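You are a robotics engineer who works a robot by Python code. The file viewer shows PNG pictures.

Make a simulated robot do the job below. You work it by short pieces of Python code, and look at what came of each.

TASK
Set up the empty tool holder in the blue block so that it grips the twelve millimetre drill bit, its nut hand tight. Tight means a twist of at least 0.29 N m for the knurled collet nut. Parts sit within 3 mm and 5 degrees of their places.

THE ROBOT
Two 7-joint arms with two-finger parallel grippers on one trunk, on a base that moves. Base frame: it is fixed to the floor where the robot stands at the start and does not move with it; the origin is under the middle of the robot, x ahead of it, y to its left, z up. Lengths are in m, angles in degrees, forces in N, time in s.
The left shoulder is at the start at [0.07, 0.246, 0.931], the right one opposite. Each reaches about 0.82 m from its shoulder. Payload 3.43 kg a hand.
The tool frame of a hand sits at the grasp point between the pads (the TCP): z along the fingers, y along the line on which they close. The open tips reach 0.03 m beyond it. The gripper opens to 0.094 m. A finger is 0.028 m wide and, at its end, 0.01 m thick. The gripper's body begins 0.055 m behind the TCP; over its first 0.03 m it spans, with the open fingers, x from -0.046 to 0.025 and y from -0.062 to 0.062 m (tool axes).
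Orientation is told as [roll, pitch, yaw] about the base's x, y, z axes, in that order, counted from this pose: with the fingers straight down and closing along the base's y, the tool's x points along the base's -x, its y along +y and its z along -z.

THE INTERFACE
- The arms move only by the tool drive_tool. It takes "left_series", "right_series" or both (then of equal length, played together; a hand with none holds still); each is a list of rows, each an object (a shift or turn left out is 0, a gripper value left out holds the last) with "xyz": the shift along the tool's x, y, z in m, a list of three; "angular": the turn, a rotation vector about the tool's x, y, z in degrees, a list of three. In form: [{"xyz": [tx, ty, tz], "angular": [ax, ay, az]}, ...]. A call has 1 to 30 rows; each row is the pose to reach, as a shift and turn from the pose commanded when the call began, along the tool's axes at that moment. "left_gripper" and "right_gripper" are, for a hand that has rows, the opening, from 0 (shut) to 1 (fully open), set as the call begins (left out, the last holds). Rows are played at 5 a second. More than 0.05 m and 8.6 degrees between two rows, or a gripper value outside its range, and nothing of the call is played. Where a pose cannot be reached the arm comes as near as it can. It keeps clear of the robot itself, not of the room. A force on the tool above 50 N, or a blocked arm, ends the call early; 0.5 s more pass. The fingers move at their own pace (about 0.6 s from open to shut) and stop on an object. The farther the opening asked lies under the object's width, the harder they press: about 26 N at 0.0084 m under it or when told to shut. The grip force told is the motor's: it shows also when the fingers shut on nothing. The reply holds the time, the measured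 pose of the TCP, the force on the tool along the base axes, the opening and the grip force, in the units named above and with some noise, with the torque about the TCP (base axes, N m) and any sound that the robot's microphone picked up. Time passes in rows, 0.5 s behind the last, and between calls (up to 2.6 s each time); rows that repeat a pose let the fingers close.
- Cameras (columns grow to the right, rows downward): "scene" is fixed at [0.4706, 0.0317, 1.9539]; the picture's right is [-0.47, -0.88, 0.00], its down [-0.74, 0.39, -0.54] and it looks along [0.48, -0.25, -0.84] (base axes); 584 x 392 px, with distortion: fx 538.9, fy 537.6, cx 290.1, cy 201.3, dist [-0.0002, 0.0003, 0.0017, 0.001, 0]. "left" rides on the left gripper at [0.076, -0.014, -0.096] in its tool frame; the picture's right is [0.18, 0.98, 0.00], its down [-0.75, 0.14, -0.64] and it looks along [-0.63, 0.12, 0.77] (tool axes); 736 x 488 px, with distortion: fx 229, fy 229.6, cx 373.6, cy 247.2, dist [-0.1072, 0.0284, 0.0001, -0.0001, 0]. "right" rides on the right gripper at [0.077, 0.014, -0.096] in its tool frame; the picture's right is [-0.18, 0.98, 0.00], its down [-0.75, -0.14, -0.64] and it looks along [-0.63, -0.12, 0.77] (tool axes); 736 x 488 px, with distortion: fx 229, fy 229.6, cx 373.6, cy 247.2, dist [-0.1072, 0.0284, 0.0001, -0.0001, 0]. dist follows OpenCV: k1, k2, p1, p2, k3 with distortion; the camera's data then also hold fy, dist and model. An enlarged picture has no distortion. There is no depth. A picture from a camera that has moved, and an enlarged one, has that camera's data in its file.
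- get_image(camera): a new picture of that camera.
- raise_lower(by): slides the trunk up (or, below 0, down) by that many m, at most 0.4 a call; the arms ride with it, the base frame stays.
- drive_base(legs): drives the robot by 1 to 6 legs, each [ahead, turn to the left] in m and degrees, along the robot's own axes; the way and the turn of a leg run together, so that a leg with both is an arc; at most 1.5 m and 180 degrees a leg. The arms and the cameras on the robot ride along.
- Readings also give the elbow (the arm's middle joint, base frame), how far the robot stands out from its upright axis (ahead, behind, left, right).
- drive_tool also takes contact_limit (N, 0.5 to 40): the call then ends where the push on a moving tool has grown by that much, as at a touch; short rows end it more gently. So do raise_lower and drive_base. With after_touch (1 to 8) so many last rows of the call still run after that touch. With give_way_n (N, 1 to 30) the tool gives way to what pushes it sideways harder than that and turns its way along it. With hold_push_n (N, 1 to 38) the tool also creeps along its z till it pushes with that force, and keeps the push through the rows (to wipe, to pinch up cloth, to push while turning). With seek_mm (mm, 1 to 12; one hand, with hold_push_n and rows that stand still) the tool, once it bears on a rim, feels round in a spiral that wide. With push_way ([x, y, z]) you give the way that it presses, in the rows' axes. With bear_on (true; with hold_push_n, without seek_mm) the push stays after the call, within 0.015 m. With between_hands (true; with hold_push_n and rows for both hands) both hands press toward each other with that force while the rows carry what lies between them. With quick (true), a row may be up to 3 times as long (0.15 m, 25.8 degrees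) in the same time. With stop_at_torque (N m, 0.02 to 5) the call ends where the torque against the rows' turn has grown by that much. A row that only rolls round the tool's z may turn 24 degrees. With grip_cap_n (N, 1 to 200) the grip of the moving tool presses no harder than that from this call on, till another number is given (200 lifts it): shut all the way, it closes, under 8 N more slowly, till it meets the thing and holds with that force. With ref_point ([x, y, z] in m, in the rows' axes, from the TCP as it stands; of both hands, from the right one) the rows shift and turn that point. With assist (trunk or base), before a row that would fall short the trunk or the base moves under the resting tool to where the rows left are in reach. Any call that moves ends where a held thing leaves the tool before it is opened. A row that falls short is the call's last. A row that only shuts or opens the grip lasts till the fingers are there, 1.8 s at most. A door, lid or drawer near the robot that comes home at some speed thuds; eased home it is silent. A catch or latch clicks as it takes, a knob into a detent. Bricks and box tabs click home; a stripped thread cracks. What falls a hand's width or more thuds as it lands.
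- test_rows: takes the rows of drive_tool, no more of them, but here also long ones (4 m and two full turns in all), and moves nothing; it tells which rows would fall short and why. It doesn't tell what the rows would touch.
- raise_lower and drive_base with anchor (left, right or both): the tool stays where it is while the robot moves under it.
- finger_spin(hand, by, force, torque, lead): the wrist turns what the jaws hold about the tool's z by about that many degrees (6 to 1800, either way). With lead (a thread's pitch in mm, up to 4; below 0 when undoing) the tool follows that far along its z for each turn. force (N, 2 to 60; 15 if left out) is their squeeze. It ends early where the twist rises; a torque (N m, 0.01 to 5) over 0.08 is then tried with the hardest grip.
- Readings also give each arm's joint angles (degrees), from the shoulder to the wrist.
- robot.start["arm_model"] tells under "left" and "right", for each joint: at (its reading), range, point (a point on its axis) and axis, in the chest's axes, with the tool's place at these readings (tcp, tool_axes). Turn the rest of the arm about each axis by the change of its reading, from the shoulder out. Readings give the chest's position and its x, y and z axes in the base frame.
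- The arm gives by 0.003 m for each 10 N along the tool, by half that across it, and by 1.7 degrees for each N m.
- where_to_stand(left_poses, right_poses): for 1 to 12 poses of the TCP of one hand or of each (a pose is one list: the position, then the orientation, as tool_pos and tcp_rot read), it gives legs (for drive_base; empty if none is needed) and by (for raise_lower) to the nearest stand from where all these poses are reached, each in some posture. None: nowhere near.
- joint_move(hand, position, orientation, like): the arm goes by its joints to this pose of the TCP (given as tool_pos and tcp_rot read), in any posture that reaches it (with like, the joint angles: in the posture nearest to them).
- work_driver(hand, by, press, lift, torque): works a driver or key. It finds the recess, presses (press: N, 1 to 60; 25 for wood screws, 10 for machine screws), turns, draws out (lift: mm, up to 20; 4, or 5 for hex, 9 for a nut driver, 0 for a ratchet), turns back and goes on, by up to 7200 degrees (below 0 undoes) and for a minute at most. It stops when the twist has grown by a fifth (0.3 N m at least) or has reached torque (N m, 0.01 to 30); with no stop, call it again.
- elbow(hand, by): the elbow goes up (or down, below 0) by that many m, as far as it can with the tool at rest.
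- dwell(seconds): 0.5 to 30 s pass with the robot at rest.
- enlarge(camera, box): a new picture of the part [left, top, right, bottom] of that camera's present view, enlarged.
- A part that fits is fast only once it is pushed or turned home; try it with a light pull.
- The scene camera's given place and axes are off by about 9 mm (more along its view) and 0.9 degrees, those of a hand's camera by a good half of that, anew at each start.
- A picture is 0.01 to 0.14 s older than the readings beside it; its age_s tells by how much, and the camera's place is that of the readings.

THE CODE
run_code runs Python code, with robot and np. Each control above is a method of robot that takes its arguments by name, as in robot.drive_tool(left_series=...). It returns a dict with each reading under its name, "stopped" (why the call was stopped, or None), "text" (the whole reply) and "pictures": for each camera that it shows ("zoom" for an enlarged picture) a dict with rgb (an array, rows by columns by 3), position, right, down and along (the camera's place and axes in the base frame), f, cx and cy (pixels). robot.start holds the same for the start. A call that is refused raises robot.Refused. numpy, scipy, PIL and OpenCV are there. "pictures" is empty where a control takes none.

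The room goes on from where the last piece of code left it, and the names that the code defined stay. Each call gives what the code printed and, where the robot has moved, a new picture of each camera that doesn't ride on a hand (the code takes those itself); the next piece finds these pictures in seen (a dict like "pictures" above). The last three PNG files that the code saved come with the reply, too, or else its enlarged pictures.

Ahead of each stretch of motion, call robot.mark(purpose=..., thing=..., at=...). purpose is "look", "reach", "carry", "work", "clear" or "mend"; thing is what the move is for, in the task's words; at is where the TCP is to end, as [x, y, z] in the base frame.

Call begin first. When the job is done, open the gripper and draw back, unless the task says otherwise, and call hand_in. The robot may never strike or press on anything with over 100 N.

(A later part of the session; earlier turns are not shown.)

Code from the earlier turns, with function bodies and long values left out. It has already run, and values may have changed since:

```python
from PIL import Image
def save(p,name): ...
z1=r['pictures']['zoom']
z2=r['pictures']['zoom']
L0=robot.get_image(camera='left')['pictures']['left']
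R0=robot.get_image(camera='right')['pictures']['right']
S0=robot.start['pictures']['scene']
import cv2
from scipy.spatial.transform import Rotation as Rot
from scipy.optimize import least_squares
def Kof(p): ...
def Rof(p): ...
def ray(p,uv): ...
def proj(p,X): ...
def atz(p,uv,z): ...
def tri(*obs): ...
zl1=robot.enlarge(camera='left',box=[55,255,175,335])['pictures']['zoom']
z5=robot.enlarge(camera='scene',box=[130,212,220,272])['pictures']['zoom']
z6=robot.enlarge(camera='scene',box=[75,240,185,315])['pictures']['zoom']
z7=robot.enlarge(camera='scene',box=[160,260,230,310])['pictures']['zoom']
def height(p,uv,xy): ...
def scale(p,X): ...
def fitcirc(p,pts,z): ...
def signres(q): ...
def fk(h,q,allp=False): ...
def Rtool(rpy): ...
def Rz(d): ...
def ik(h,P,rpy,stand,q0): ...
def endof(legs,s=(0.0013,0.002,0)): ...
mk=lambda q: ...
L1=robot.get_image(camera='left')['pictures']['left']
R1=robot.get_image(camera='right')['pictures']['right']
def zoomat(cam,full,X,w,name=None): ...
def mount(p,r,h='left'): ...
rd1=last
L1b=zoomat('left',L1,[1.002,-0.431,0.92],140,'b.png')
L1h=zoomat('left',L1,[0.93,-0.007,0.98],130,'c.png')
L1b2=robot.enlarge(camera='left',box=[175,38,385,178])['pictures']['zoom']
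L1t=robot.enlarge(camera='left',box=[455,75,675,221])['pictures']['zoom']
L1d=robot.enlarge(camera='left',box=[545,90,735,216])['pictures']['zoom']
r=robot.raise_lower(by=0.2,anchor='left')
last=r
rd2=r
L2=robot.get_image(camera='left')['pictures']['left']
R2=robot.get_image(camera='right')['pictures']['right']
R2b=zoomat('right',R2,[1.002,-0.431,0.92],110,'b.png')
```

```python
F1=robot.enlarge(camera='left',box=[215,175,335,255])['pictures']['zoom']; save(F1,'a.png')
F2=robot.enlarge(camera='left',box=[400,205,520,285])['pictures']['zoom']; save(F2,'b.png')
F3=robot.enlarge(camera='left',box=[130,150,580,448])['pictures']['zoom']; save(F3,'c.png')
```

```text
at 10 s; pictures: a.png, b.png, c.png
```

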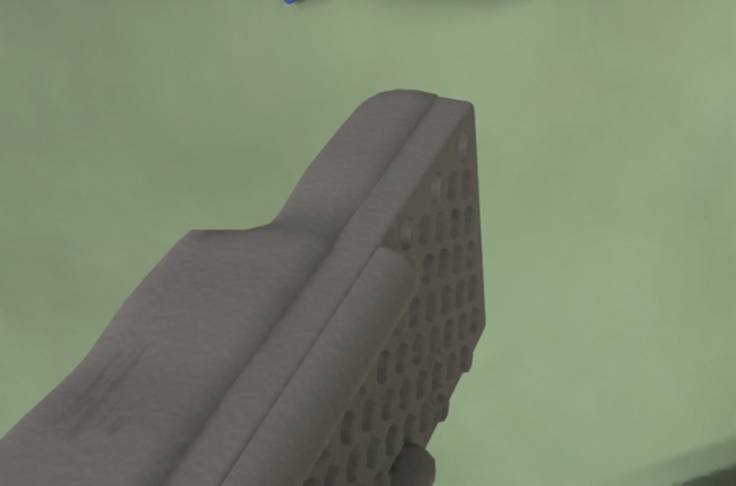

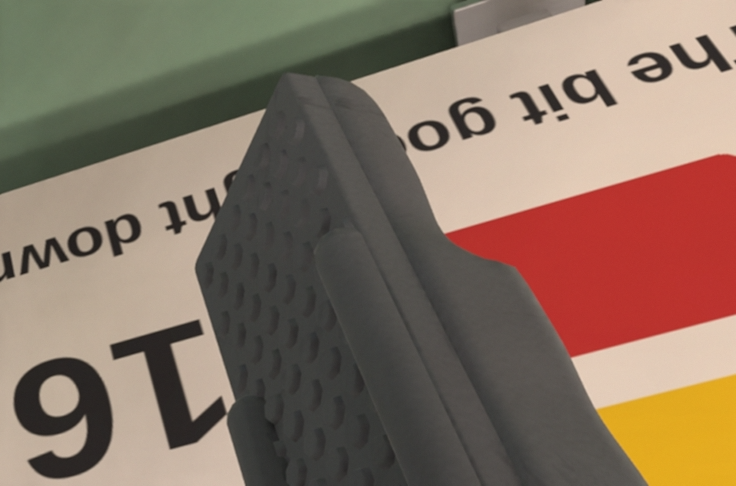

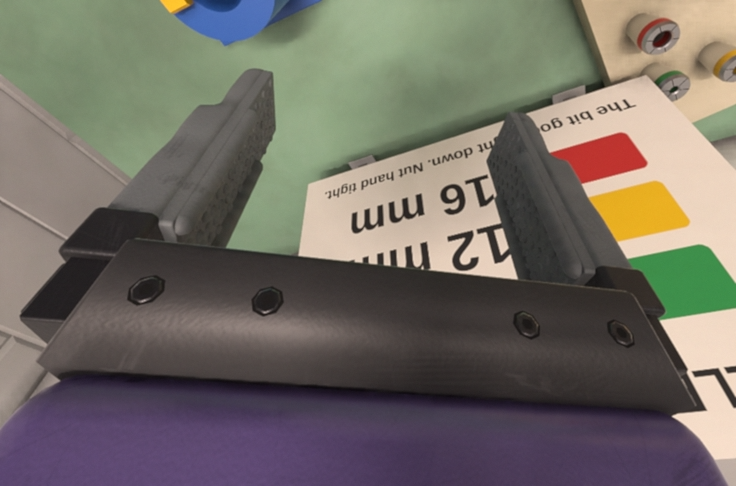

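```python
ms=[mount(L0,robot.start),mount(L1,rd1),mount(L2,rd2)]
Mt0=np.array([0.076,-0.0143,-0.0965]); MR0=Rot.from_matrix([m[1] for m in ms]).mean().as_matrix(); print(MR0)
def withpose(p,t,R):
    q=dict(p); q['position']=np.array(t); q['right'],q['down'],q['along']=R[:,0],R[:,1],R[:,2]; return q
TIP=[(F1,(474,101),1,-1),(F1,(486,327),-1,-1),(F2,(286,71),1,1),(F2,(194,266),-1,1)]
for p,uv,sx,sy in TIP:
    o,v=ray(withpose(p,Mt0,MR0),uv); print(o+v*(sy*0.0471-o[1])/v[1], o+v*(0.03-o[2])/v[2])
def f(q): return np.concatenate([proj(withpose(p,q[:3],MR0),[sx*q[3],sy*0.0471,0.03])[0]-uv for p,uv,sx,sy in TIP])
s=least_squares(f,np.r_[Mt0,0.014]); print(s.x,s.fun)
print('slot',[atz(z7,u,0.988) for u in [(234,314),(191,266),(426,162),(385,116)]])

CMD={'p':np.array([1.0269,-0.2905,1.1366]),'R':Rtool([0,0,-11.6])}
def mkrows(poses):
    rows=[]
    for P,R in poses:
        rows.append({'xyz':[round(float(x),5) for x in CMD['R'].T@(np.array(P)-CMD['p'])],'angular':[round(float(x),3) for x in np.degrees(Rot.from_matrix(CMD['R'].T@R).as_rotvec())]})
    return rows
def path(pts,Rend=None,step=0.04,astep=7.5,rad=0.05,turn=(0,1)):
    # polyline with rounded corners, eased
    P=[CMD['p']]+[np.array(p,float) for p in pts]; D=[P[0]]
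    for i in range(1,len(P)-1):
        a,b=P[i-1]-P[i],P[i+1]-P[i]; la,lb=np.linalg.norm(a),np.linalg.norm(b)
        A=P[i]+a/la*min(rad,la*(0.9 if i==1 else 0.5)); B=P[i]+b/lb*min(rad,lb*(0.9 if i==len(P)-2 else 0.5))
        for t in np.linspace(0,1,15): D.append((1-t)**2*A+2*t*(1-t)*P[i]+t*t*B)
    D.append(P[-1]); D=np.array(D); S=np.r_[0,np.cumsum(np.linalg.norm(np.diff(D,axis=0),axis=1))]
    Rend=CMD['R'] if Rend is None else Rend; rv=Rot.from_matrix(CMD['R'].T@Rend).as_rotvec()
    n=int(max(2,np.ceil(1.3*max(S[-1]/step,np.degrees(np.linalg.norm(rv))/astep/(turn[1]-turn[0]))))); n=min(n,30)
    t=np.arange(1,n+1)/n; e=0.4*t+0.6*(3*t*t-2*t**3)
    return [(np.array([np.interp(x*S[-1],S,D[:,k]) for k in range(3)]),CMD['R']@Rot.from_rotvec(rv*np.clip((x-turn[0])/(turn[1]-turn[0]),0,1)).as_matrix()) for x in e]
def brief(r):
    print('t',r['time'],'pos',r['left_tool_pos'],'rot',r['left_tcp_rot'],'F',r['left_ft_force'],'M',r['left_moment'],'w',r['left_width'],'gf',r['left_gripper_force'],'q',r['left_joint angles'],'stopped',r['stopped'])
    std=('time','left_tool_pos','left_tcp_rot','left_ft_force','left_moment','left_width','left_gripper_force','left_joint','left_elbow','right_','trunk travel','robot x','stands out','chest')
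    for l in r['text'].split('\n'):
        if not l.startswith(std): print('  >',l)
def play(poses,**kw):
    global last
    r=robot.drive_tool(left_series=mkrows(poses),**kw); last=r
    if r['stopped'] is None: CMD['p'],CMD['R']=np.array(poses[-1][0]),poses[-1][1]
    else: CMD['p'],CMD['R']=np.array(r['left_tool_pos']),Rtool(r['left_tcp_rot'])
    brief(r); print('  cmd',CMD['p']); return r
ps=path([[0.94,-0.03,1.136],[0.93,-0.007,1.095]],Rtool([0,0,-30]))
print(len(ps),robot.test_rows(left_series=mkrows(ps))['text'])
```

```text
[[ 0.1843 -0.7547 -0.6297]
 [ 0.9829  0.1415  0.1181]
 [ 0.     -0.6407  0.7678]]
[ 0.0176 -0.0471  0.0119] [ 0.0078 -0.0526  0.03  ]
[-0.0074 -0.0471  0.0118] [-0.0213 -0.0526  0.03  ]
[0.0089 0.0471 0.0278] [0.0077 0.0482 0.03  ]
[-0.0198  0.0471  0.0281] [-0.0212  0.048   0.03  ]
[ 0.0774 -0.0113 -0.0883  0.0136] [-0.0263  0.4453 -0.0079 -0.3181 -0.2893 -0.6493  0.3651  0.5322]
slot [array([0.9124, 0.0195, 0.988 ]), array([0.929 , 0.0241, 0.988 ]), array([ 0.9276, -0.0379,  0.988 ]), array([ 0.944 , -0.0338,  0.988 ])]
11 left hand would fall short: row 9, 10, 11 (row 9: joint 1, 6 at its end (1 is at the shoulder); short by 0.006 m and 0.0 degrees; another posture of the arm reaches the last pose; with assist the robot looks for a place from which the rows are in reach)
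at 10 s; pictures: scene
```

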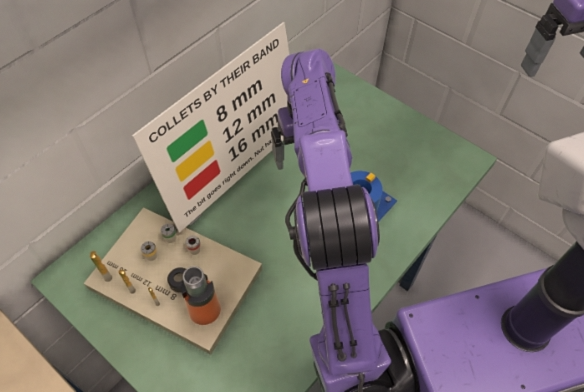

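```python
T=[('now',[1.027,-0.29,1.136],-11.6),('mid',[0.98,-0.15,1.136],-20),('holdup',[0.93,-0.007,1.14],-30),('hold',[0.93,-0.007,1.025],-30),('mid',[0.98,-0.15,1.136],-20),('blkup',[1.002,-0.431,1.15],-23),('blk',[1.002,-0.431,1.0],-23),('mid',[1.05,-0.15,1.05],-20),('col',[1.1,0.049,0.92],0),('nut',[1.012,0.015,0.905],15),('bit',[1.041,0.114,0.96],30)]
for cz in (1.13,1.19,1.23,1.255):
    q=np.array(last['left_joint angles']); st=(0.498,-0.375,-11.6,cz); print(st)
    for n,P,yw in T:
        q,e=ik('left',P,[0,0,yw],st,q); print('  ',n,q.round(0),round(e,2))
```

```text
(0.498, -0.375, -11.6, 1.13)
   now [163.   3.  12.  92.  18. -86.  37.] 0.0
   mid [ 170.   53.   27.  109.  -16. -109.   58.] 0.0
   holdup [ 170.   87.   42.  110.   -1. -164.   81.] 27.22
   hold [ 158.  108.   46.  122.  -18. -164.   77.] 0.0
   mid [ 145.   67.   60.  109.  -17. -130.   78.] 0.0
   blkup [ 129.   17.   71.   78.  -15. -114.   81.] 0.0
   blk [117.  21.  67.  91. -37. -94.  79.] 0.0
   mid [ 127.   63.   63.  100.  -36. -114.   63.] 0.0
   col [114.  74.  57.  78. -52. -97.  43.] 0.0
   nut [ 115.   91.   59.  105.  -60. -103.   72.] 0.0
   bit [ 120.   89.   63.   85.  -53. -114.   75.] 0.0
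(0.498, -0.375, -11.6, 1.19)
   now [160.   3.  11.  98.  13. -74.  33.] 0.0
   mid [170.  52.  19. 115. -25. -95.  51.] 0.0
   holdup [ 142.   99.   67.  119.   -8. -164.   79.] 0.0
   hold [ 162.  119.   36.  125.  -31. -164.   73.] 0.0
   mid [ 144.   70.   53.  115.  -29. -119.   72.] 0.0
   blkup [ 127.   19.   67.   85.  -22. -103.   78.] 0.0
   blk [114.  19.  61.  92. -43. -84.  75.] 0.0
   mid [ 125.   64.   56.  103.  -44. -102.   58.] 0.0
   col [109.  71.  51.  76. -54. -85.  37.] 0.0
   nut [112.  89.  52. 102. -67. -89.  67.] 0.0
   bit [ 117.   89.   56.   85.  -58. -100.   68.] 0.0
(0.498, -0.375, -11.6, 1.23)
   now [157.   2.  11. 101.  11. -67.  31.] 0.0
   mid [170.   4. -10. 118.  13. -61.  -1.] 0.0
   holdup [170.  -2. -39. 122.  26. -61. -46.] 0.0
   hold [157.   8. -35. 125.  23. -38. -55.] 0.0
   mid [166. -12. -18. 118.  36. -63. -18.] 0.0
   blkup [156. -23.  12.  88.  38. -76.  23.] 0.0
   blk [139. -23.  13.  91.  25. -51.  19.] 0.0
   mid [148.   6. -10. 104.  14. -51.  -7.] 0.0
   col [121.  29. -17.  74.  15. -50. -10.] 0.0
   nut [130.  23. -24. 100.  17. -32.  -6.] 0.0
   bit [132.  30. -32.  84.  23. -50.   5.] 0.0
(0.498, -0.375, -11.6, 1.255)
   now [154.   2.  10. 102.   9. -62.  30.] 0.0
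   mid [169.  16.  -5. 119.  -3. -58.  11.] 0.0
   holdup [170.   3. -37. 123.  20. -55. -44.] 0.0
   hold [155.  13. -33. 124.  15. -32. -52.] 0.0
   mid [164.  -7. -16. 119.  30. -57. -16.] 0.0
   blkup [154. -23.  13.  89.  36. -71.  22.] 0.0
   blk [135. -23.  13.  90.  22. -48.  19.] 0.0
   mid [145.   7.  -9. 104.  12. -48.  -7.] 0.0
   col [117.  30. -15.  71.  14. -48. -10.] 0.0
   nut [126.  25. -22.  98.  16. -29.  -6.] 0.0
   bit [129.  32. -30.  82.  21. -47.   5.] 0.0
at 10 s; pictures: none, as the robot has not moved
```

```python
robot.mark(purpose='reach',thing='tool holder',at=[0.93,-0.007,1.02])
r=robot.raise_lower(by=0.11,anchor='left'); brief(r); last=r; rd3=r
L3=robot.get_image(camera='left')['pictures']['left']; print(mount(L3,r))
L3b=robot.enlarge(camera='left',box=[175,38,385,178])['pictures']['zoom']
L3t=robot.enlarge(camera='left',box=[455,75,675,221])['pictures']['zoom']
R3=robot.get_image(camera='right')['pictures']['right']
R3b=zoomat('right',R3,[1.002,-0.431,0.92],110,'b.png')
CMD['p']=(CMD['p']+np.array(r['left_tool_pos']))/2
ps=path([[0.94,-0.03,1.125],[0.93,-0.007,1.095]],Rtool([0,0,-30]))
rest=[([0.93,-0.007,1.025],-30),([0.93,-0.007,1.14],-30),([1.002,-0.431,1.13],-23),([1.002,-0.431,1.0],-23),([1.002,-0.431,1.08],-23),([1.08,0.04,1.02],-20),([1.1,0.049,0.92],-20),([1.08,0.04,1.02],-20),([1.002,-0.431,1.09],-23),([1.012,0.015,1.02],15),([1.012,0.015,0.905],15),([1.012,0.015,1.02],15),([1.002,-0.431,1.09],0),([1.041,0.114,1.05],20),([1.041,0.114,0.96],20),([1.041,0.114,1.08],20),([1.002,-0.431,1.16],0)]
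print(robot.test_rows(left_series=mkrows(ps+[(p,Rtool([0,0,y])) for p,y in rest[:9]]))['text'])
```

```text
t 12.3 pos [1.0266, -0.2905, 1.1366] rot [0.1, -0.1, -11.6] F [-0.2, -0.7, 0.5] M [0.0, 0.01, 0.03] w 0.0942 gf 0.0 q [155.8, 2.1, 10.6, 101.3, 10.1, -64.9, 30.8] stopped None
(array([ 0.0756, -0.0141, -0.0983]), array([[ 0.1828, -0.7554, -0.6292],
       [ 0.9831,  0.1412,  0.1162],
       [ 0.0011, -0.6399,  0.7685]]))
every row is in reach
at 12 s; pictures: scene, b.png
```

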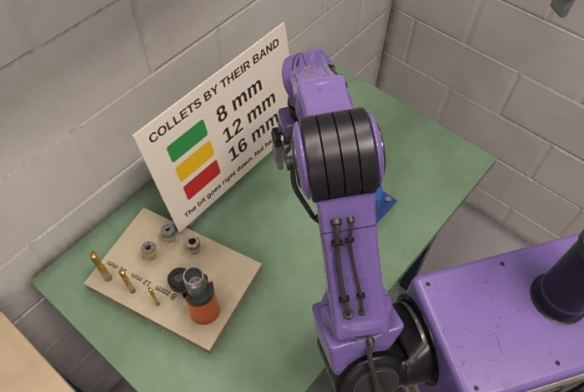

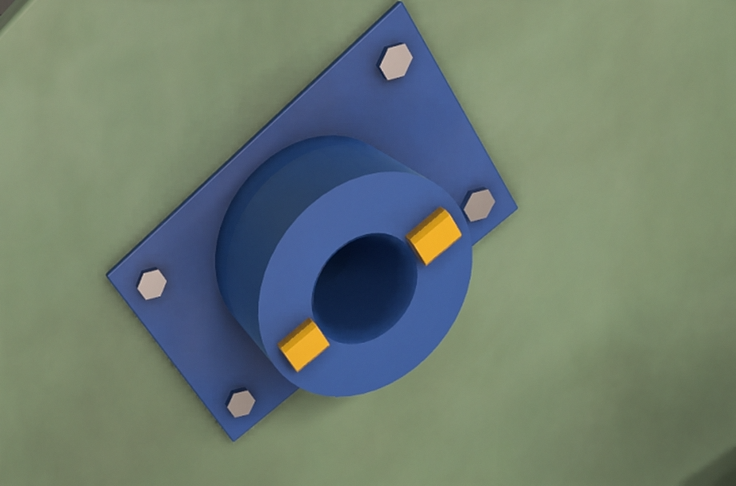

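```python
robot.mark(purpose='reach',thing='tool holder',at=[0.93,-0.007,1.025])
rd4=play(ps)
L4=robot.get_image(camera='left')['pictures']['left']; print(mount(L4,rd4)); save(L4,'a.png')
L4h=zoomat('left',L4,[0.93,-0.007,1.0],160,'b.png')
S4=robot.enlarge(camera='scene',box=[110,190,260,320])['pictures']['zoom']; save(S4,'c.png')
```

```text
t 15.1 pos [0.9316, -0.0056, 1.0956] rot [0.1, -0.1, -29.9] F [-0.7, 0.1, 0.1] M [-0.01, 0.0, 0.01] w 0.0942 gf 0.1 q [164.9, 3.0, -37.0, 124.1, 22.9, -49.3, -49.4] stopped None
  > left joints allow a turn about the tool's z of: [130.0, -150.0]
  cmd [ 0.93  -0.007  1.095]
(array([ 0.0765, -0.0161, -0.0981]), array([[ 0.1852, -0.7536, -0.6307],
       [ 0.9827,  0.1423,  0.1186],
       [ 0.0004, -0.6417,  0.7669]]))
at 15 s; pictures: scene, a.png, b.png, c.png
```

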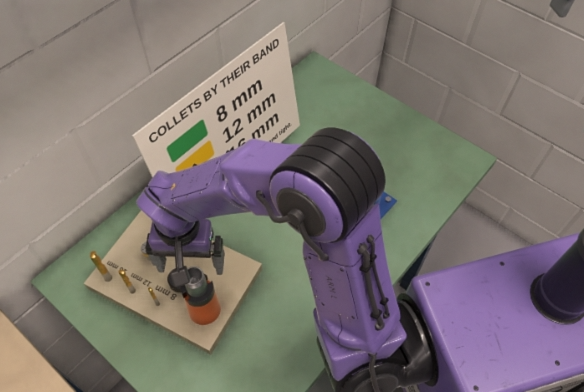

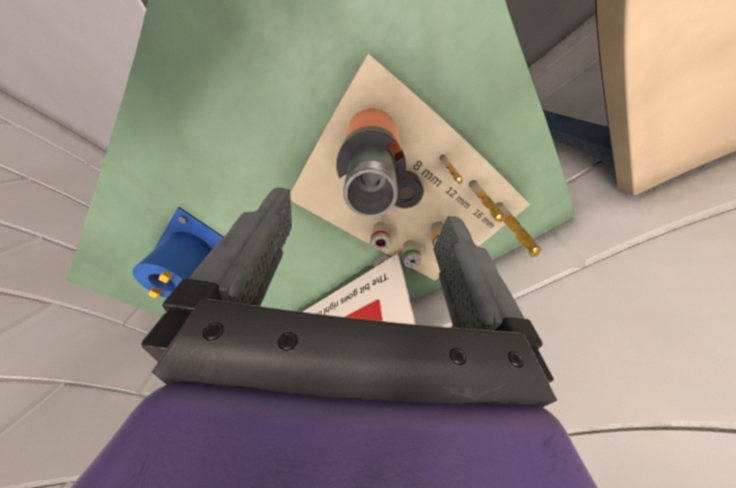

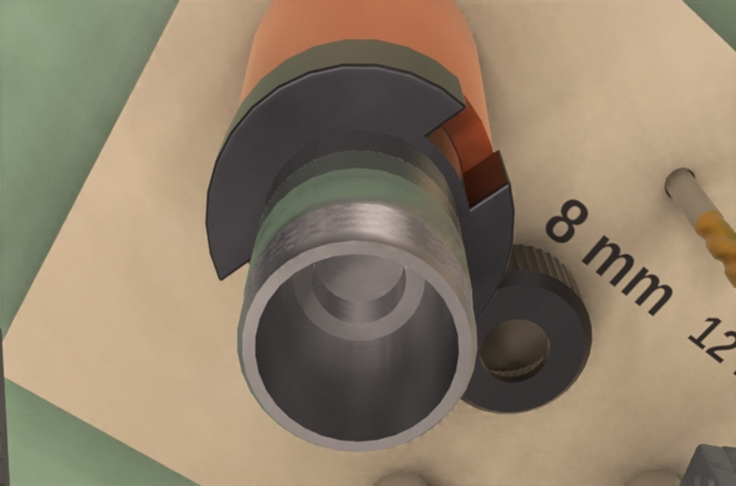

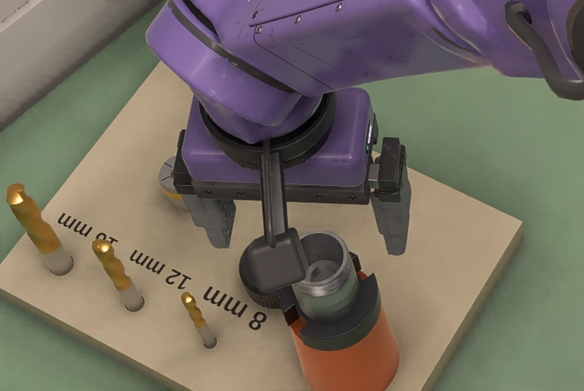

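```python
L4t=robot.enlarge(camera='left',box=[350,145,560,284])['pictures']['zoom']; save(L4t,'a.png')
L4b=robot.enlarge(camera='left',box=[100,200,255,303])['pictures']['zoom']; save(L4b,'b.png')
L4w=robot.enlarge(camera='left',box=[275,45,545,224])['pictures']['zoom']; save(L4w,'c.png')
S4f=robot.enlarge(camera='scene',box=[140,230,240,297])['pictures']['zoom']
```

```text
at 15 s; pictures: a.png, b.png, c.png
```

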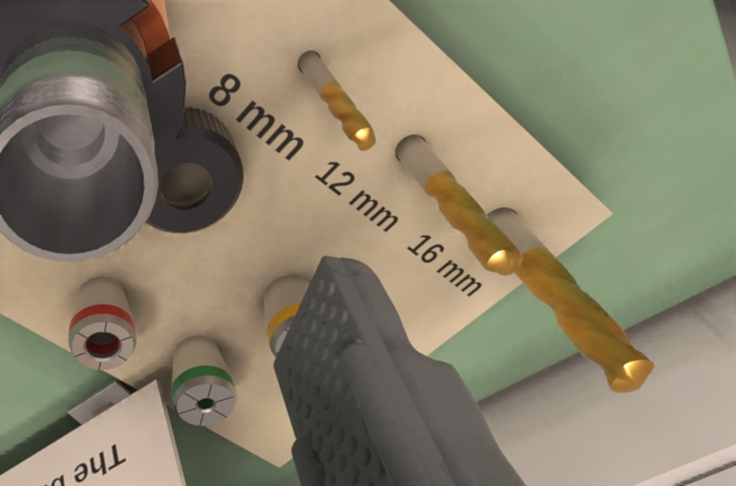

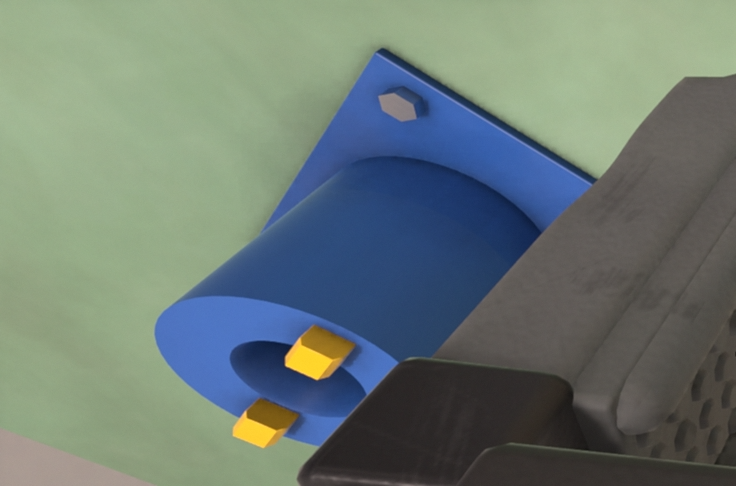

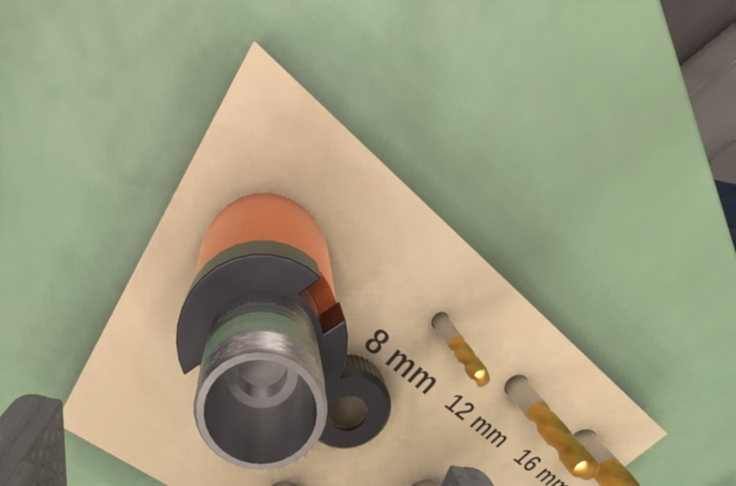

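```python
ST={'L0':('left',robot.start,L0),'L1':('left',rd1,L1),'L2':('left',rd2,L2),'L3':('left',rd3,L3),'L4':('left',rd4,L4),'R1':('right',rd1,R1),'R2':('right',rd2,R2),'R3':('right',rd3,R3)}
OBS={
'b1':[('S',z2,(267,318)),('L0',zl1,(447,120)),('L1',L1b2,(448,112)),('R2',R2b,(393,31)),('R3',R3b,(397,62)),('L4',L4b,(398,106))],
'b2':[('S',z2,(157,240)),('L0',zl1,(603,235)),('L1',L1b2,(548,319)),('R2',R2b,(484,192)),('R3',R3b,(480,205))],
'b3':[('S',z2,(402,171)),('L0',zl1,(193,160)),('R2',R2b,(104,282)),('R3',R3b,(152,285))],
'c1':[('S',z2,(274,356)),('L0',zl1,(452,80)),('L1',L1b2,(458,43)),('R3',R3b,(401,3)),('L4',L4b,(378,52))],
'c2':[('S',z2,(120,246)),('L0',zl1,(667,243)),('L1',L1b2,(592,339)),('R2',R2b,(526,195)),('R3',R3b,(518,208))],
'c3':[('S',z2,(437,178)),('L0',zl1,(144,130)),('L1',L1b2,(153,235)),('R2',R2b,(54,271)),('R3',R3b,(109,276))],
't1':[('S',z1,(392,369)),('L4',L4w,(254,42))],
't2':[('S',z1,(517,156)),('L1',L1t,(56,62))],
't3':[('S',z6,(50,227)),('L4',L4t,(612,213))],
'colR':[('S',z5,(404,189)),('L1',L1t,(282,322)),('L4',L4t,(102,344))],
'colG':[('S',z5,(244,113)),('L1',L1t,(305,423)),('L4',L4t,(205,404))],
'colY':[('S',z5,(116,229)),('L1',L1t,(437,380))],
'nut':[('S',z7,(168,133)),('L1',L1t,(458,173)),('L4',L4h,(515,350))],
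'sA':[('S',z7,(234,314)),('L4',L4h,(465,105))],
'sB':[('S',z7,(191,266)),('L4',L4h,(510,184))],
'sC':[('S',z7,(426,162)),('L4',L4h,(220,279)),('L1',L1h,(459,170))],
'sD':[('S',z7,(385,116)),('L1',L1h,(393,311))]}
SAMEZ=[['b1','b2','b3'],['c1','c2','c3'],['t1','t2','t3'],['colR','colG','colY'],['sA','sB','sC','sD']]
CIRC={}  # name:(axis,init z,init r,[(st,pic,pts)])
AX={}
MR0r=Rot.from_matrix([mount(ST[k][2],ST[k][1],'right')[1] for k in ('R1','R2','R3')]).mean().as_matrix(); Mt0r=np.array([0.076,0.014,-0.096])
M0={'left':(Mt0,MR0),'right':(Mt0r,MR0r)}
ex=lambda v:Rot.from_rotvec(v).as_matrix()
lg=lambda R:Rot.from_matrix(R).as_rotvec()
SOL={}
def tcpof(st,V=None):
    V=SOL if V is None else V; h,r,p=ST[st]; d=V.get(st,np.zeros(6)); return np.array(r[h+'_tool_pos'])+d[:3], ex(d[3:])@Rtool(r[h+'_tcp_rot'])
def mountof(h='left',V=None):
    V=SOL if V is None else V; return M0[h][0]+V['m'+h][:3], ex(V['m'+h][3:])@M0[h][1]
def camof(st,V=None):
    V=SOL if V is None else V
    if st=='S': return S0['position']+V['S'][:3], ex(V['S'][3:])@Rof(S0)
    if st=='T': return mountof('left',V)
    t,R=tcpof(st,V); mt,mR=mountof(ST[st][0],V); return t+R@mt,R@mR
def cal(st,p): return withpose(p,*camof(st))
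def pin(p,c,X):
    Xc=(np.atleast_2d(X)-c[0])@c[1]; return Xc[:,:2]/Xc[:,2:]*p['f']+[p['cx'],p['cy']]
def circres(p,c,pts,xy,z,r):
    d=np.c_[(pts-[p['cx'],p['cy']])/p['f'],np.ones(len(pts))]@c[1].T; X=c[0]+d*((z-c[0][2])/d[:,2])[:,None]
    a=np.arctan2(X[:,1]-xy[1],X[:,0]-xy[0]); C=lambda a:pin(p,c,np.c_[xy[0]+r*np.cos(a),xy[1]+r*np.sin(a),np.full(len(a),z)])
    u=C(a); t=C(a+1e-3)-u; t/=np.linalg.norm(t,axis=1)[:,None]; e=pts-u; return e[:,0]*t[:,1]-e[:,1]*t[:,0]
def BA(usetip=True,verbose=True):
    V0={k:np.zeros(6) for k in ['S','mleft','mright','gleft','gright']+list(ST)}; V0['tip']=np.array([0.0136,0.0471,0.03])
    for n,o in OBS.items(): V0[n]=tri(*[(p,uv) for s,p,uv in o])[0]
    for n,a in AX.items(): V0['ax'+n]=np.array(a,float)
    for n,c in CIRC.items(): V0[n]=np.array(c[1:3],float)
    for k in V0:
        if k in SOL: V0[k]=SOL[k]
    ks=list(V0); ix=np.cumsum([0]+[len(V0[k]) for k in ks]); un=lambda x:{k:x[ix[i]:ix[i+1]] for i,k in enumerate(ks)}
    def f(x,rep=False):
        V=un(x); res=[]; cams={s:camof(s,V) for s in ['S','T']+list(ST)}
        res+=[V['S'][:3]/0.008,V['S'][3:]/0.012]
        for h in ('left','right'): res+=[V['m'+h][:3]/0.005,V['m'+h][3:]/0.008,V['g'+h][:3]/0.002,V['g'+h][3:]/0.003]
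        for s,(h,r,p) in ST.items():
            res+=[V[s][:3]/0.0005,V[s][3:]/0.0015]; t,R=tcpof(s,V); g=V['g'+h]
            res+=[(t+R@(M0[h][0]+g[:3])-p['position'])/0.0008,lg(R@ex(g[3:])@M0[h][1]@Rof(p).T)/0.0015]
        for n,o in OBS.items():
            e=[pin(p,cams[s],V[n])[0]-uv for s,p,uv in o]; res+=[x/1.2 for x in e]
            if rep and verbose: print(n,V[n],np.round(np.linalg.norm(e,axis=1),1))
        for g in SAMEZ: z=np.array([V[n][2] for n in g]); res.append((z-z.mean())/0.0002)
        for n,c in CIRC.items():
            ee=[]
            for s,p,pts in c[3]:
                e=circres(p,cams[s],pts,V['ax'+c[0]],*V[n]); res.append(e/1.5); ee.append((s,round(float(np.sqrt(np.mean(e**2))),1)))
            if rep: print(n,V['ax'+c[0]],V[n],ee)
        res.append((V['tip']-[0.0138,0.0471,0.03])/[0.001,0.0005,0.002 if usetip else 0.05])
        e=[pin(p,cams['T'],V['tip']*[sx,sy,1])[0]-uv for p,uv,sx,sy in TIP]; res+=[x/1.5 for x in e]
        if rep: print('tip',V['tip'],np.round(e,1).ravel())
        return np.concatenate(res)
    s=least_squares(f,np.concatenate([V0[k] for k in ks]),loss='soft_l1',f_scale=2,x_scale=0.001,max_nfev=15); SOL.update(un(s.x)); f(s.x,True)
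    print('cost',s.cost,len(s.fun),len(s.x)); 
    cov=np.linalg.pinv(s.jac.T@s.jac); sd=un(np.sqrt(np.diag(cov)))
    for k in ('S','mleft','mright'): print(k,SOL[k][:3],np.degrees(SOL[k][3:]),'sd',sd[k][:3])
    print('mount',mountof()[0])
    for k in ST: print(k,tcpof(k)[0],SOL[k][:3],np.degrees(SOL[k][3:]).round(2))
BA(False)
```

```text
b1 [ 0.9439 -0.3838  0.855 ] [0.6 1.9 0.5 1.  0.6 0.8]
b2 [ 1.0213 -0.3527  0.8551] [0.3 0.3 0.8 0.6 0.1]
b3 [ 0.9951 -0.5139  0.8551] [1.6 0.6 0.7 0.5]
c1 [ 0.9228 -0.3766  0.8485] [0.7 1.4 0.6 1.6 0.6]
c2 [ 1.0321 -0.3329  0.8487] [1.3 1.1 0.6 0.3 0.2]
c3 [ 0.9844 -0.533   0.8487] [2.5 1.4 1.5 0.2 0.6]
t1 [0.8455 0.0182 0.8709] [2.9 1.4]
t2 [ 0.9712 -0.1597  0.871 ] [1.3 0.6]
t3 [1.1084 0.204  0.871 ] [1.  0.8]
colR [ 1.0697 -0.042   0.9169] [2.  2.4 1.3]
colG [ 1.1229 -0.0047  0.9169] [1.4 1.7 0.2]
colY [1.1004 0.0492 0.9169] [1.4 2.1]
nut [1.0114 0.0148 0.9004] [0.7 1.1 1. ]
sA [0.9133 0.0199 0.9883] [1.3 1.2]
sB [0.9296 0.0245 0.9895] [0.6 0.1]
sC [ 0.9289 -0.0375  0.9878] [1.2 0.8 0.8]
sD [ 0.9452 -0.0332  0.9876] [2.1 1. ]
tip [0.0135 0.047  0.0248] [ 0.3  0.4  0.5 -2.  -0.1 -0.9  1.3 -0.9]
cost 66.95611695238604 265 132
S [-0.0003  0.0013 -0.0002] [-0.152  -0.0709  0.1898] sd [0.0035 0.0031 0.0044]
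mleft [0.0012 0.0033 0.0032] [ 0.0968 -0.0123  0.0671] sd [0.0009 0.0004 0.0037]
mright [ 0.0009  0.0005 -0.0007] [-0.0383  0.0228  0.0199] sd [0.0034 0.0033 0.0037]
mount [ 0.0772 -0.011  -0.0933]
L0 [0.5009 0.1882 1.1374] [ 0.     -0.0006  0.    ] [-0.   -0.03 -0.02]
L1 [ 1.0266 -0.2915  1.1366] [ 0.0003 -0.0014  0.0001] [-0.03  0.01  0.  ]
L2 [ 1.0274 -0.2909  1.1359] [-0.0001 -0.0001 -0.0003] [-0.02  0.01 -0.03]
L3 [ 1.0268 -0.2905  1.1368] [ 0.0002 -0.      0.0002] [-0.02  0.02 -0.03]
L4 [ 0.9315 -0.0083  1.0956] [-0.0001 -0.0027  0.    ] [-0.03 -0.01  0.01]
R1 [ 0.8399 -0.6282  1.1931] [-0.0001  0.0003  0.0001] [-0.01 -0.02 -0.03]
R2 [ 0.8394 -0.628   1.3931] [-0.0002 -0.      0.0001] [0.01 0.04 0.02]
R3 [ 0.8384 -0.628   1.5033] [ 0.0004 -0.0003 -0.0001] [ 0.03 -0.01 -0.  ]
at 15 s; pictures: none, as the robot has not moved
```

```python
import time
for r in (rd1,rd2,rd3,rd4): print(r['right_tool_pos'],r['right_tcp_rot'],r['chest position'])
t0=time.time(); BA(False); print(time.time()-t0)
```

```text
[0.84, -0.6285, 1.193] [0.2, 0.0, -11.6] [0.4991, -0.3752, 0.9321]
[0.8396, -0.628, 1.393] [0.2, -0.1, -11.6] [0.4979, -0.3751, 1.1304]
[0.838, -0.6277, 1.5034] [0.2, -0.1, -11.6] [0.4984, -0.3758, 1.2399]
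[0.8388, -0.6288, 1.5039] [0.2, -0.1, -11.6] [0.4986, -0.3755, 1.2404]
b1 [ 0.9435 -0.3822  0.854 ] [0.4 1.3 0.5 0.9 0.7 0.5]
b2 [ 1.0212 -0.3511  0.854 ] [0.7 0.6 0.6 0.6 0.1]
b3 [ 0.9948 -0.5124  0.854 ] [0.6 0.3 0.3 0. ]
c1 [ 0.9222 -0.3749  0.8475] [0.3 0.7 0.6 1.  0.5]
c2 [ 1.0321 -0.3312  0.8476] [0.9 0.6 0.2 0.1 0.3]
c3 [ 0.984  -0.5317  0.8476] [1.4 0.9 0.8 0.4 0.4]
t1 [0.8445 0.0214 0.8713] [2.9 1. ]
t2 [ 0.9707 -0.1572  0.8713] [1.1 0.5]
t3 [1.1077 0.2073 0.8713] [0.4 0.5]
colR [ 1.0698 -0.039   0.916 ] [1.5 1.2 1.2]
colG [ 1.1233 -0.0016  0.916 ] [0.4 0.1 0.5]
colY [1.1005 0.0526 0.9161] [0.7 0.7]
nut [1.0109 0.0179 0.9003] [0.9 0.2 0.9]
sA [0.9126 0.0229 0.9888] [0.7 0.5]
sB [0.9294 0.0274 0.9887] [0.4 0.3]
sC [ 0.9283 -0.0347  0.9888] [0.3 0.4 0.2]
sD [ 0.9447 -0.0305  0.9887] [0.2 0.1]
tip [0.0136 0.047  0.0239] [-0.   0.5  0.  -0.3 -0.4 -0.9  0.7  0.6]
cost 22.842654202640993 265 132
S [-0.0009  0.0066  0.0012] [-0.2779 -0.0473  0.1764] sd [0.0033 0.003  0.0043]
mleft [0.001  0.0032 0.002 ] [0.0611 0.157  0.0493] sd [0.0008 0.0004 0.0036]
mright [ 0.0026  0.002  -0.0014] [-0.0394  0.0139  0.1776] sd [0.0035 0.0033 0.0037]
mount [ 0.077  -0.0111 -0.0945]
L0 [0.5009 0.1888 1.1374] [ 0. -0. -0.] [ 0.03 -0.04  0.02]
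L1 [ 1.0268 -0.2902  1.1367] [ 0.0005 -0.0001  0.0002] [0.04 0.01 0.02]
L2 [ 1.0273 -0.2907  1.1359] [-0.0002  0.0001 -0.0003] [-0.04  0.02 -0.06]
L3 [ 1.0267 -0.2903  1.1367] [0.0001 0.0002 0.0001] [-0.03  0.04 -0.05]
L4 [ 0.9311 -0.0058  1.0956] [-0.0005 -0.0002 -0.    ] [-0.01 -0.01  0.04]
R1 [ 0.8399 -0.6282  1.1931] [-0.0001  0.0003  0.0001] [-0.02 -0.03 -0.04]
R2 [ 0.8394 -0.628   1.393 ] [-0.0002 -0.      0.    ] [-0.    0.04  0.03]
R3 [ 0.8384 -0.628   1.5033] [ 0.0004 -0.0003 -0.0001] [ 0.03 -0.01  0.01]
1.4938807487487793
at 15 s; pictures: none, as the robot has not moved
```

```python
from scipy.ndimage import map_coordinates, gaussian_filter
def circ3(xy,z,r,a): return np.c_[xy[0]+r*np.cos(a),xy[1]+r*np.sin(a),np.full(len(a),z)]
def edges(p,U,N,w,minG=2.0):
    im=gaussian_filter(p['rgb'].astype(float),(0.8,0.8,0)); H,W=im.shape[:2]; out=[]; s=np.arange(-w,w+.01,0.25)
    for u,n in zip(U,N):
        if not(w+2<u[0]<W-w-2 and w+2<u[1]<H-w-2): continue
        t=np.array([-n[1],n[0]]); pr=0
        for k in (-2,-1,0,1,2):
            q=u+k*t+s[:,None]*n; pr=pr+np.stack([map_coordinates(im[:,:,c],[q[:,1],q[:,0]],order=1) for c in range(3)],1)/5
        g=gaussian_filter(np.linalg.norm(np.gradient(pr,0.25,axis=0),axis=1),2); i=np.argmax(g)
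        if 0<i<len(s)-1 and g[i]>minG: out.append(u+s[i]*n)
    return np.array(out)
def cedges(p,c,xy,z,r,w=5,n=40,arc=(0,360),minG=2.0):
    a=np.radians(np.linspace(arc[0],arc[1],n,endpoint=False)); U=pin(p,c,circ3(xy,z,r,a)); T=pin(p,c,circ3(xy,z,r,a+1e-3))-U; T/=np.linalg.norm(T,axis=1)[:,None]
    return edges(p,U,np.c_[T[:,1],-T[:,0]],w,minG)
def cfit(p,c,xy,z,r,free='r',w=5,n=40,arc=(0,360),minG=2.0):
    q=np.array([xy[0],xy[1],z,r],float); idx={'r':[0,1,3],'z':[0,1,2],'':[0,1]}[free]
    for ww in (w,min(w,3),2):
        pts=cedges(p,c,q[:2],q[2],q[3],ww,n,arc,minG)
        def f(x):
            qq=q.copy(); qq[idx]=x; return circres(p,c,pts,qq[:2],qq[2],qq[3])
        s=least_squares(f,q[idx],loss='cauchy',f_scale=0.7,x_scale=1e-3); q[idx]=s.x
    ok=np.abs(s.fun)<1.2
    return q,pts[ok],round(float(np.std(s.fun[ok])),2)
def overlay(p,c,circs,name=None,pts=()):
    im=p['rgb'].copy()
    for xy,z,r in circs:
        U=pin(p,c,circ3(xy,z,r,np.linspace(0,2*np.pi,90)))
        for u in U: cv2.circle(im,(int(round(u[0]*16)),int(round(u[1]*16))),10,(0,255,0),-1,cv2.LINE_AA,4)
    for X in pts:
        u=pin(p,c,X)[0]; cv2.drawMarker(im,(int(round(u[0])),int(round(u[1]))),(255,0,0),cv2.MARKER_CROSS,10,1)
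    if name: Image.fromarray(im).save(name)
    return im
print(tri((cal('S',z7),(278,120)),(cal('L4',L4h),(357,344))))
print(tri((cal('S',z2),(298,128)),(cal('L1',L1b),(342,297)),(cal('R2',R2b),(358,295)),(cal('L4',L4b),(299,378))))
def addcirc(name,ax,z,r,views):
    o=[]
    for s,p,init in views:
        xy,rr,_=fitcirc(cal(s,p),init,z) if init is not None else (AX[ax],r,0)
        q,pts,e=cfit(p,camof(s),xy,z,rr,n=24); print(name,s,q,len(pts),e); o.append((s,p,pts))
    if name in CIRC: CIRC[name][3].extend(o)
    else: CIRC[name]=(ax,z,r,o)
```

```text
(array([ 0.9277, -0.0035,  1.0428]), [0.001, 0.001])
(array([ 1.0069, -0.4316,  0.9394]), [0.0004, 0.001, 0.0004, 0.0003])
at 15 s; pictures: none, as the robot has not moved
```

```python
AX['H']=[0.9287,-0.0037]; AX['B']=[1.0075,-0.4315]
addcirc('Hin','H',1.042,0.0165,[('S',z7,[(207,122),(278,60),(348,118),(280,181)]),('L4',L4h,[(256,345),(357,252),(458,345),(358,441)])])
addcirc('Bin','B',0.94,0.0225,[('S',z2,[(258,128),(298,95),(338,128),(298,161)]),('L1',L1b,[(244,270),(308,198),(437,330),(375,400)]),('R2',R2b,[(296,305),(375,232),(420,280),(345,358)]),('R3',R3b,[(312,298),(380,233),(417,275),(352,344)]),('L4',L4b,[(230,360),(265,342),(365,398),(325,416)])])
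addcirc('Bout','B',0.94,0.046,[('S',z2,[(216,128),(298,62),(380,130),(298,198)]),('L1',L1b,[(138,220),(258,74),(532,360),(400,486)]),('R2',R2b,[(234,325),(400,162),(486,255),(325,416)]),('R3',R3b,[(259,315),(395,172),(472,255),(335,396)]),('L4',L4b,[(155,328),(222,296),(300,310),(230,412)]),('L0',zl1,[(63,310),(120,291),(361,398),(310,418)])])
BA(False,False); BA(False,False)
overlay(L4h,camof('L4'),[(SOL['axH'],*SOL['Hin']),(SOL['axH'],SOL['sA'][2],0.0315),(SOL['axH'],SOL['sA'][2]-0.016,0.0315),(SOL['axH'],SOL['Hin'][0]-0.04,0.009),(SOL['axH'],SOL['Hin'][0]-0.055,0.009)],'a.png')
overlay(L1b,camof('L1'),[(SOL['axB'],*SOL['Bin']),(SOL['axB'],*SOL['Bout'])],'b.png')
```

```text
Hin S [ 0.929  -0.0035  1.042   0.0165] 22 0.13
Hin L4 [ 0.9286 -0.0039  1.042   0.0165] 24 0.31
Bin S [ 1.0077 -0.4314  0.94    0.0236] 20 0.16
Bin L1 [ 1.0075 -0.4313  0.94    0.0236] 18 0.13
Bin R2 [ 1.0076 -0.4323  0.94    0.0236] 20 0.29
Bin R3 [ 1.0074 -0.4322  0.94    0.0236] 20 0.26
Bin L4 [ 1.0078 -0.4316  0.94    0.0235] 16 0.14
Bout S [ 1.0076 -0.4313  0.94    0.0479] 23 0.12
Bout L1 [ 1.0075 -0.4312  0.94    0.0477] 20 0.33
Bout R2 [ 1.0074 -0.4324  0.94    0.0479] 23 0.05
Bout R3 [ 1.0073 -0.4323  0.94    0.0479] 24 0.27
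Bout L4 [ 1.0079 -0.4314  0.94    0.0479] 15 0.21
Bout L0 [ 1.0077 -0.4316  0.94    0.0478] 22 0.35
Hin [ 0.9284 -0.0038] [1.0412 0.0165] [('S', 0.4), ('L4', 0.4)]
Bin [ 1.0073 -0.4318] [0.9385 0.0236] [('S', 0.2), ('L1', 0.2), ('R2', 0.3), ('R3', 0.3), ('L4', 0.2)]
Bout [ 1.0073 -0.4318] [0.9384 0.0479] [('S', 0.2), ('L1', 0.4), ('R2', 0.2), ('R3', 0.4), ('L4', 0.2), ('L0', 0.2)]
tip [0.0136 0.0471 0.0249] [ 0.1  0.4 -0.  -0.3 -0.5 -0.8  0.8  0.8]
cost 30.939060108909644 532 142
S [-0.0015  0.0049  0.0017] [-0.1887 -0.0191  0.2026] sd [0.0025 0.0023 0.0038]
mleft [0.0009 0.0033 0.0027] [0.094  0.2688 0.0561] sd [0.0008 0.0003 0.0035]
mright [ 0.0026  0.005  -0.0019] [0.236  0.0661 0.1782] sd [0.002  0.0023 0.0035]
mount [ 0.0769 -0.011  -0.0938]
L0 [0.5009 0.1887 1.1374] [ 0.     -0.0001 -0.    ] [ 0.03 -0.04  0.03]
L1 [ 1.0268 -0.2903  1.1367] [ 0.0005 -0.0002  0.0002] [ 0.03 -0.    0.03]
L2 [ 1.0273 -0.2907  1.1359] [-0.0002  0.0001 -0.0003] [-0.04  0.02 -0.06]
L3 [ 1.0267 -0.2903  1.1367] [0.0001 0.0002 0.0001] [-0.03  0.04 -0.05]
L4 [ 0.931  -0.0057  1.0956] [-0.0006 -0.0001  0.    ] [0.   0.   0.02]
R1 [ 0.8399 -0.6282  1.1931] [-0.0001  0.0003  0.0001] [-0.02 -0.03 -0.04]
R2 [ 0.8393 -0.6281  1.393 ] [-0.0003 -0.0001  0.    ] [-0.02  0.05  0.03]
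R3 [ 0.8385 -0.6279  1.5033] [ 0.0005 -0.0002 -0.0001] [ 0.04 -0.01  0.01]
Hin [ 0.9284 -0.0038] [1.0412 0.0165] [('S', 0.4), ('L4', 0.4)]
Bin [ 1.0073 -0.4318] [0.9385 0.0236] [('S', 0.2), ('L1', 0.2), ('R2', 0.3), ('R3', 0.3), ('L4', 0.2)]
Bout [ 1.0073 -0.4318] [0.9384 0.0479] [('S', 0.2), ('L1', 0.4), ('R2', 0.2), ('R3', 0.4), ('L4', 0.2), ('L0', 0.2)]
tip [0.0136 0.0471 0.0249] [ 0.1  0.4 -0.  -0.3 -0.5 -0.8  0.8  0.8]
cost 30.939060108909644 532 142
S [-0.0015  0.0049  0.0017] [-0.1887 -0.0191  0.2026] sd [0.0025 0.0023 0.0038]
mleft [0.0009 0.0033 0.0027] [0.094  0.2688 0.0561] sd [0.0008 0.0003 0.0035]
mright [ 0.0026  0.005  -0.0019] [0.236  0.0661 0.1782] sd [0.002  0.0023 0.0035]
mount [ 0.0769 -0.011  -0.0938]
L0 [0.5009 0.1887 1.1374] [ 0.     -0.0001 -0.    ] [ 0.03 -0.04  0.03]
L1 [ 1.0268 -0.2903  1.1367] [ 0.0005 -0.0002  0.0002] [ 0.03 -0.    0.03]
L2 [ 1.0273 -0.2907  1.1359] [-0.0002  0.0001 -0.0003] [-0.04  0.02 -0.06]
L3 [ 1.0267 -0.2903  1.1367] [0.0001 0.0002 0.0001] [-0.03  0.04 -0.05]
L4 [ 0.931  -0.0057  1.0956] [-0.0006 -0.0001  0.    ] [0.   0.   0.02]
R1 [ 0.8399 -0.6282  1.1931] [-0.0001  0.0003  0.0001] [-0.02 -0.03 -0.04]
R2 [ 0.8393 -0.6281  1.393 ] [-0.0003 -0.0001  0.    ] [-0.02  0.05  0.03]
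R3 [ 0.8385 -0.6279  1.5033] [ 0.0005 -0.0002 -0.0001] [ 0.04 -0.01  0.01]
at 15 s; pictures: a.png, b.png
```

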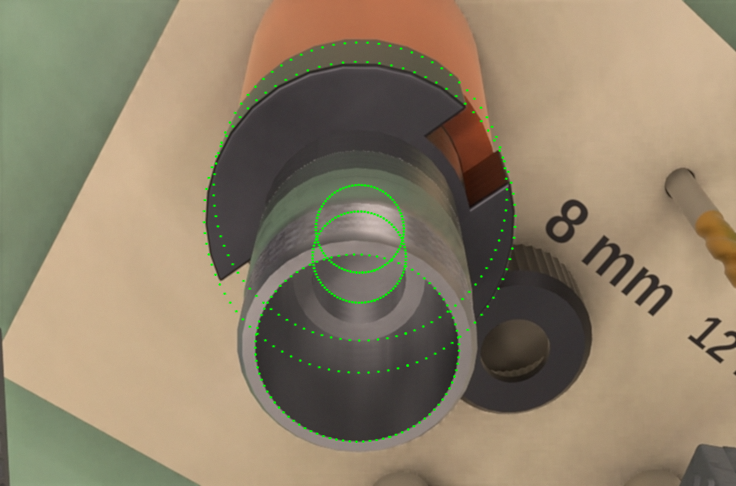

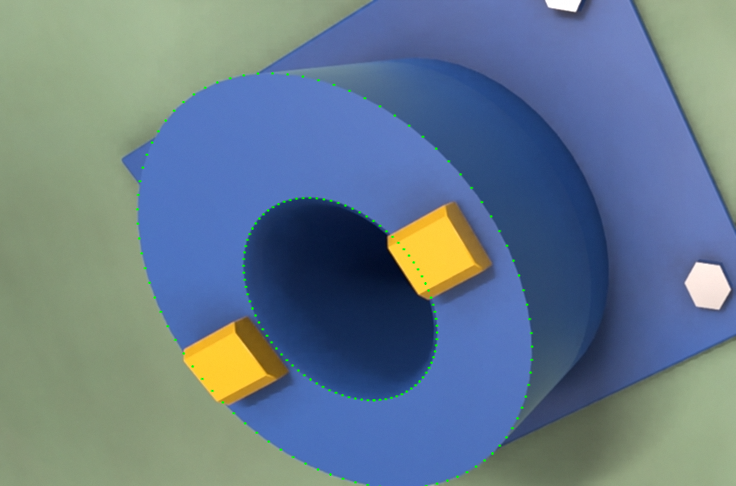

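```python
k1=[(388,249),(445,217),(476,263),(419,294)];k2=[(183,362),(234,334),(268,375),(218,402)]
K1=tri((cal('L1',L1b),np.mean(k1,0)),(cal('L4',L4b),(308,364)));K2=tri((cal('L1',L1b),np.mean(k2,0)),(cal('L4',L4b),(255.5,432.3)));print(K1,K2)
zk=(K1[0][2]+K2[0][2])/2
A=np.array([atz(cal('L1',L1b),u,zk) for u in k1+k2]); d=A[:4].mean(0)-A[4:].mean(0); keyang=np.degrees(np.arctan2(d[1],d[0])); print('key',keyang,A.mean(0))
print((A-np.r_[SOL['axB'],0])@Rz(keyang))
print([(atz(cal('L1',L1b),u,0.9384)-np.r_[SOL['axB'],0])@Rz(keyang) for u in [(456,202),(491,264),(247,317),(289,372)]])
d=(SOL['sA']+SOL['sB']-SOL['sC']-SOL['sD']); slotang=np.degrees(np.arctan2(d[1],d[0])); print('slot',slotang,np.linalg.norm(SOL['sA']-SOL['sB']),(SOL['sA']+SOL['sB']+SOL['sC']+SOL['sD'])/4)
CMD['p']=tcpof('L4')[0].copy()
H=SOL['axH'].copy()
robot.mark(purpose='reach',thing='tool holder',at=[H[0],H[1],1.026])
rd5=play(path([[H[0],H[1],1.07],[H[0],H[1],1.026]],step=0.02),left_gripper=0.62)
L5=robot.get_image(camera='left')['pictures']['left']; ST['L5']=('left',rd5,L5)
L5h=robot.enlarge(camera='left',box=[230,150,500,329])['pictures']['zoom']
cT=camof('T')
q,pts,e=cfit(L5h,cT,[0,0],-0.015,0.0165,free='z',w=10); print(q,len(pts),e)
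overlay(L5h,cT,[(q[:2],q[2],q[3])],'a.png');
```

```text
(array([ 0.9951, -0.4005,  0.9493]), [0.0001, 0.0001]) (array([ 1.0198, -0.4628,  0.9479]), [0.0, 0.0])
key 111.75723782434758 [ 1.0074 -0.4317  0.9486]
[[ 0.0244  0.0052  0.9486]
 [ 0.0415  0.0052  0.9486]
 [ 0.0422 -0.0055  0.9486]
 [ 0.0248 -0.0056  0.9486]
 [-0.042   0.0053  0.9486]
 [-0.0247  0.0052  0.9486]
 [-0.0241 -0.0056  0.9486]
 [-0.0414 -0.0057  0.9486]]
[array([0.0418, 0.0069, 0.9384]), array([ 0.0414, -0.0074,  0.9384]), array([-0.025 ,  0.0072,  0.9384]), array([-0.0249, -0.0074,  0.9384])]
slot 104.95739940512773 0.017407954410463434 [ 0.9284 -0.0037  0.9877]
t 16.6 pos [0.9267, -0.006, 1.0262] rot [0.1, 0.0, -29.9] F [-0.6, -0.2, -0.5] M [-0.01, 0.02, 0.02] w 0.0582 gf 0.2 q [156.6, 10.1, -34.9, 125.3, 19.8, -35.0, -54.5] stopped None
  > left joints allow a turn about the tool's z of: [150.0, -260.0]
  cmd [ 0.9284 -0.0038  1.026 ]
[-0.0013  0.0015 -0.0145  0.0165] 40 0.15
at 17 s; pictures: scene, a.png
```

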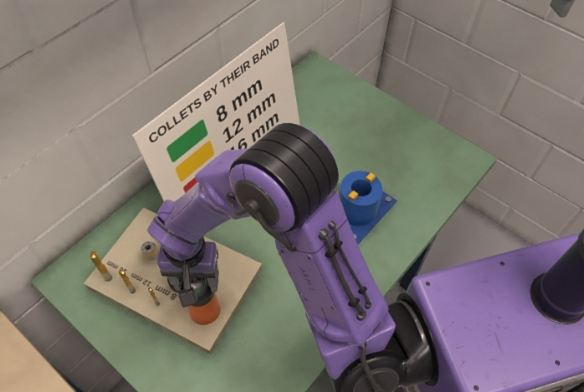

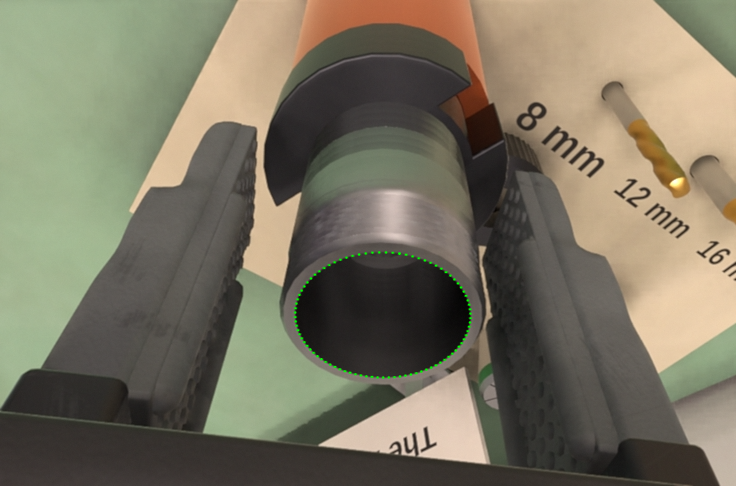

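```python
CMD['p']=np.r_[H,1.0265]-CMD['R']@np.array([-0.0011,0.0016,0])
P=np.r_[H,1.0265]
rd6=play([(P,CMD['R'])]*4,left_gripper=0.0)
L6=robot.get_image(camera='left')['pictures']['left']; ST['L6']=('left',rd6,L6)
L6h=robot.enlarge(camera='left',box=[230,150,500,329])['pictures']['zoom']
q,pts,e=cfit(L6h,cT,[0,0],-0.015,0.0165,free='z',w=10); print(q,len(pts),e)
overlay(L6h,cT,[(q[:2],q[2],q[3]),(q[:2],q[2]+0.0535,0.0315)],'a.png');
```

```text
t 17.7 pos [0.9274, -0.0047, 1.0255] rot [0.0, 0.0, -30.0] F [-2.5, -0.8, 0.7] M [0.04, 0.05, 0.06] w 0.0398 gf 25.9 q [156.4, 10.2, -34.9, 124.9, 19.9, -35.4, -54.4] stopped None
  > left_mean force: [-2.09, -0.17, 0.61]
  > left joints allow a turn about the tool's z of: [150.0, -260.0]
  cmd [ 0.9284 -0.0038  1.0265]
[-0.0012 -0.     -0.0145  0.0165] 40 0.16
at 18 s; pictures: scene, a.png
```

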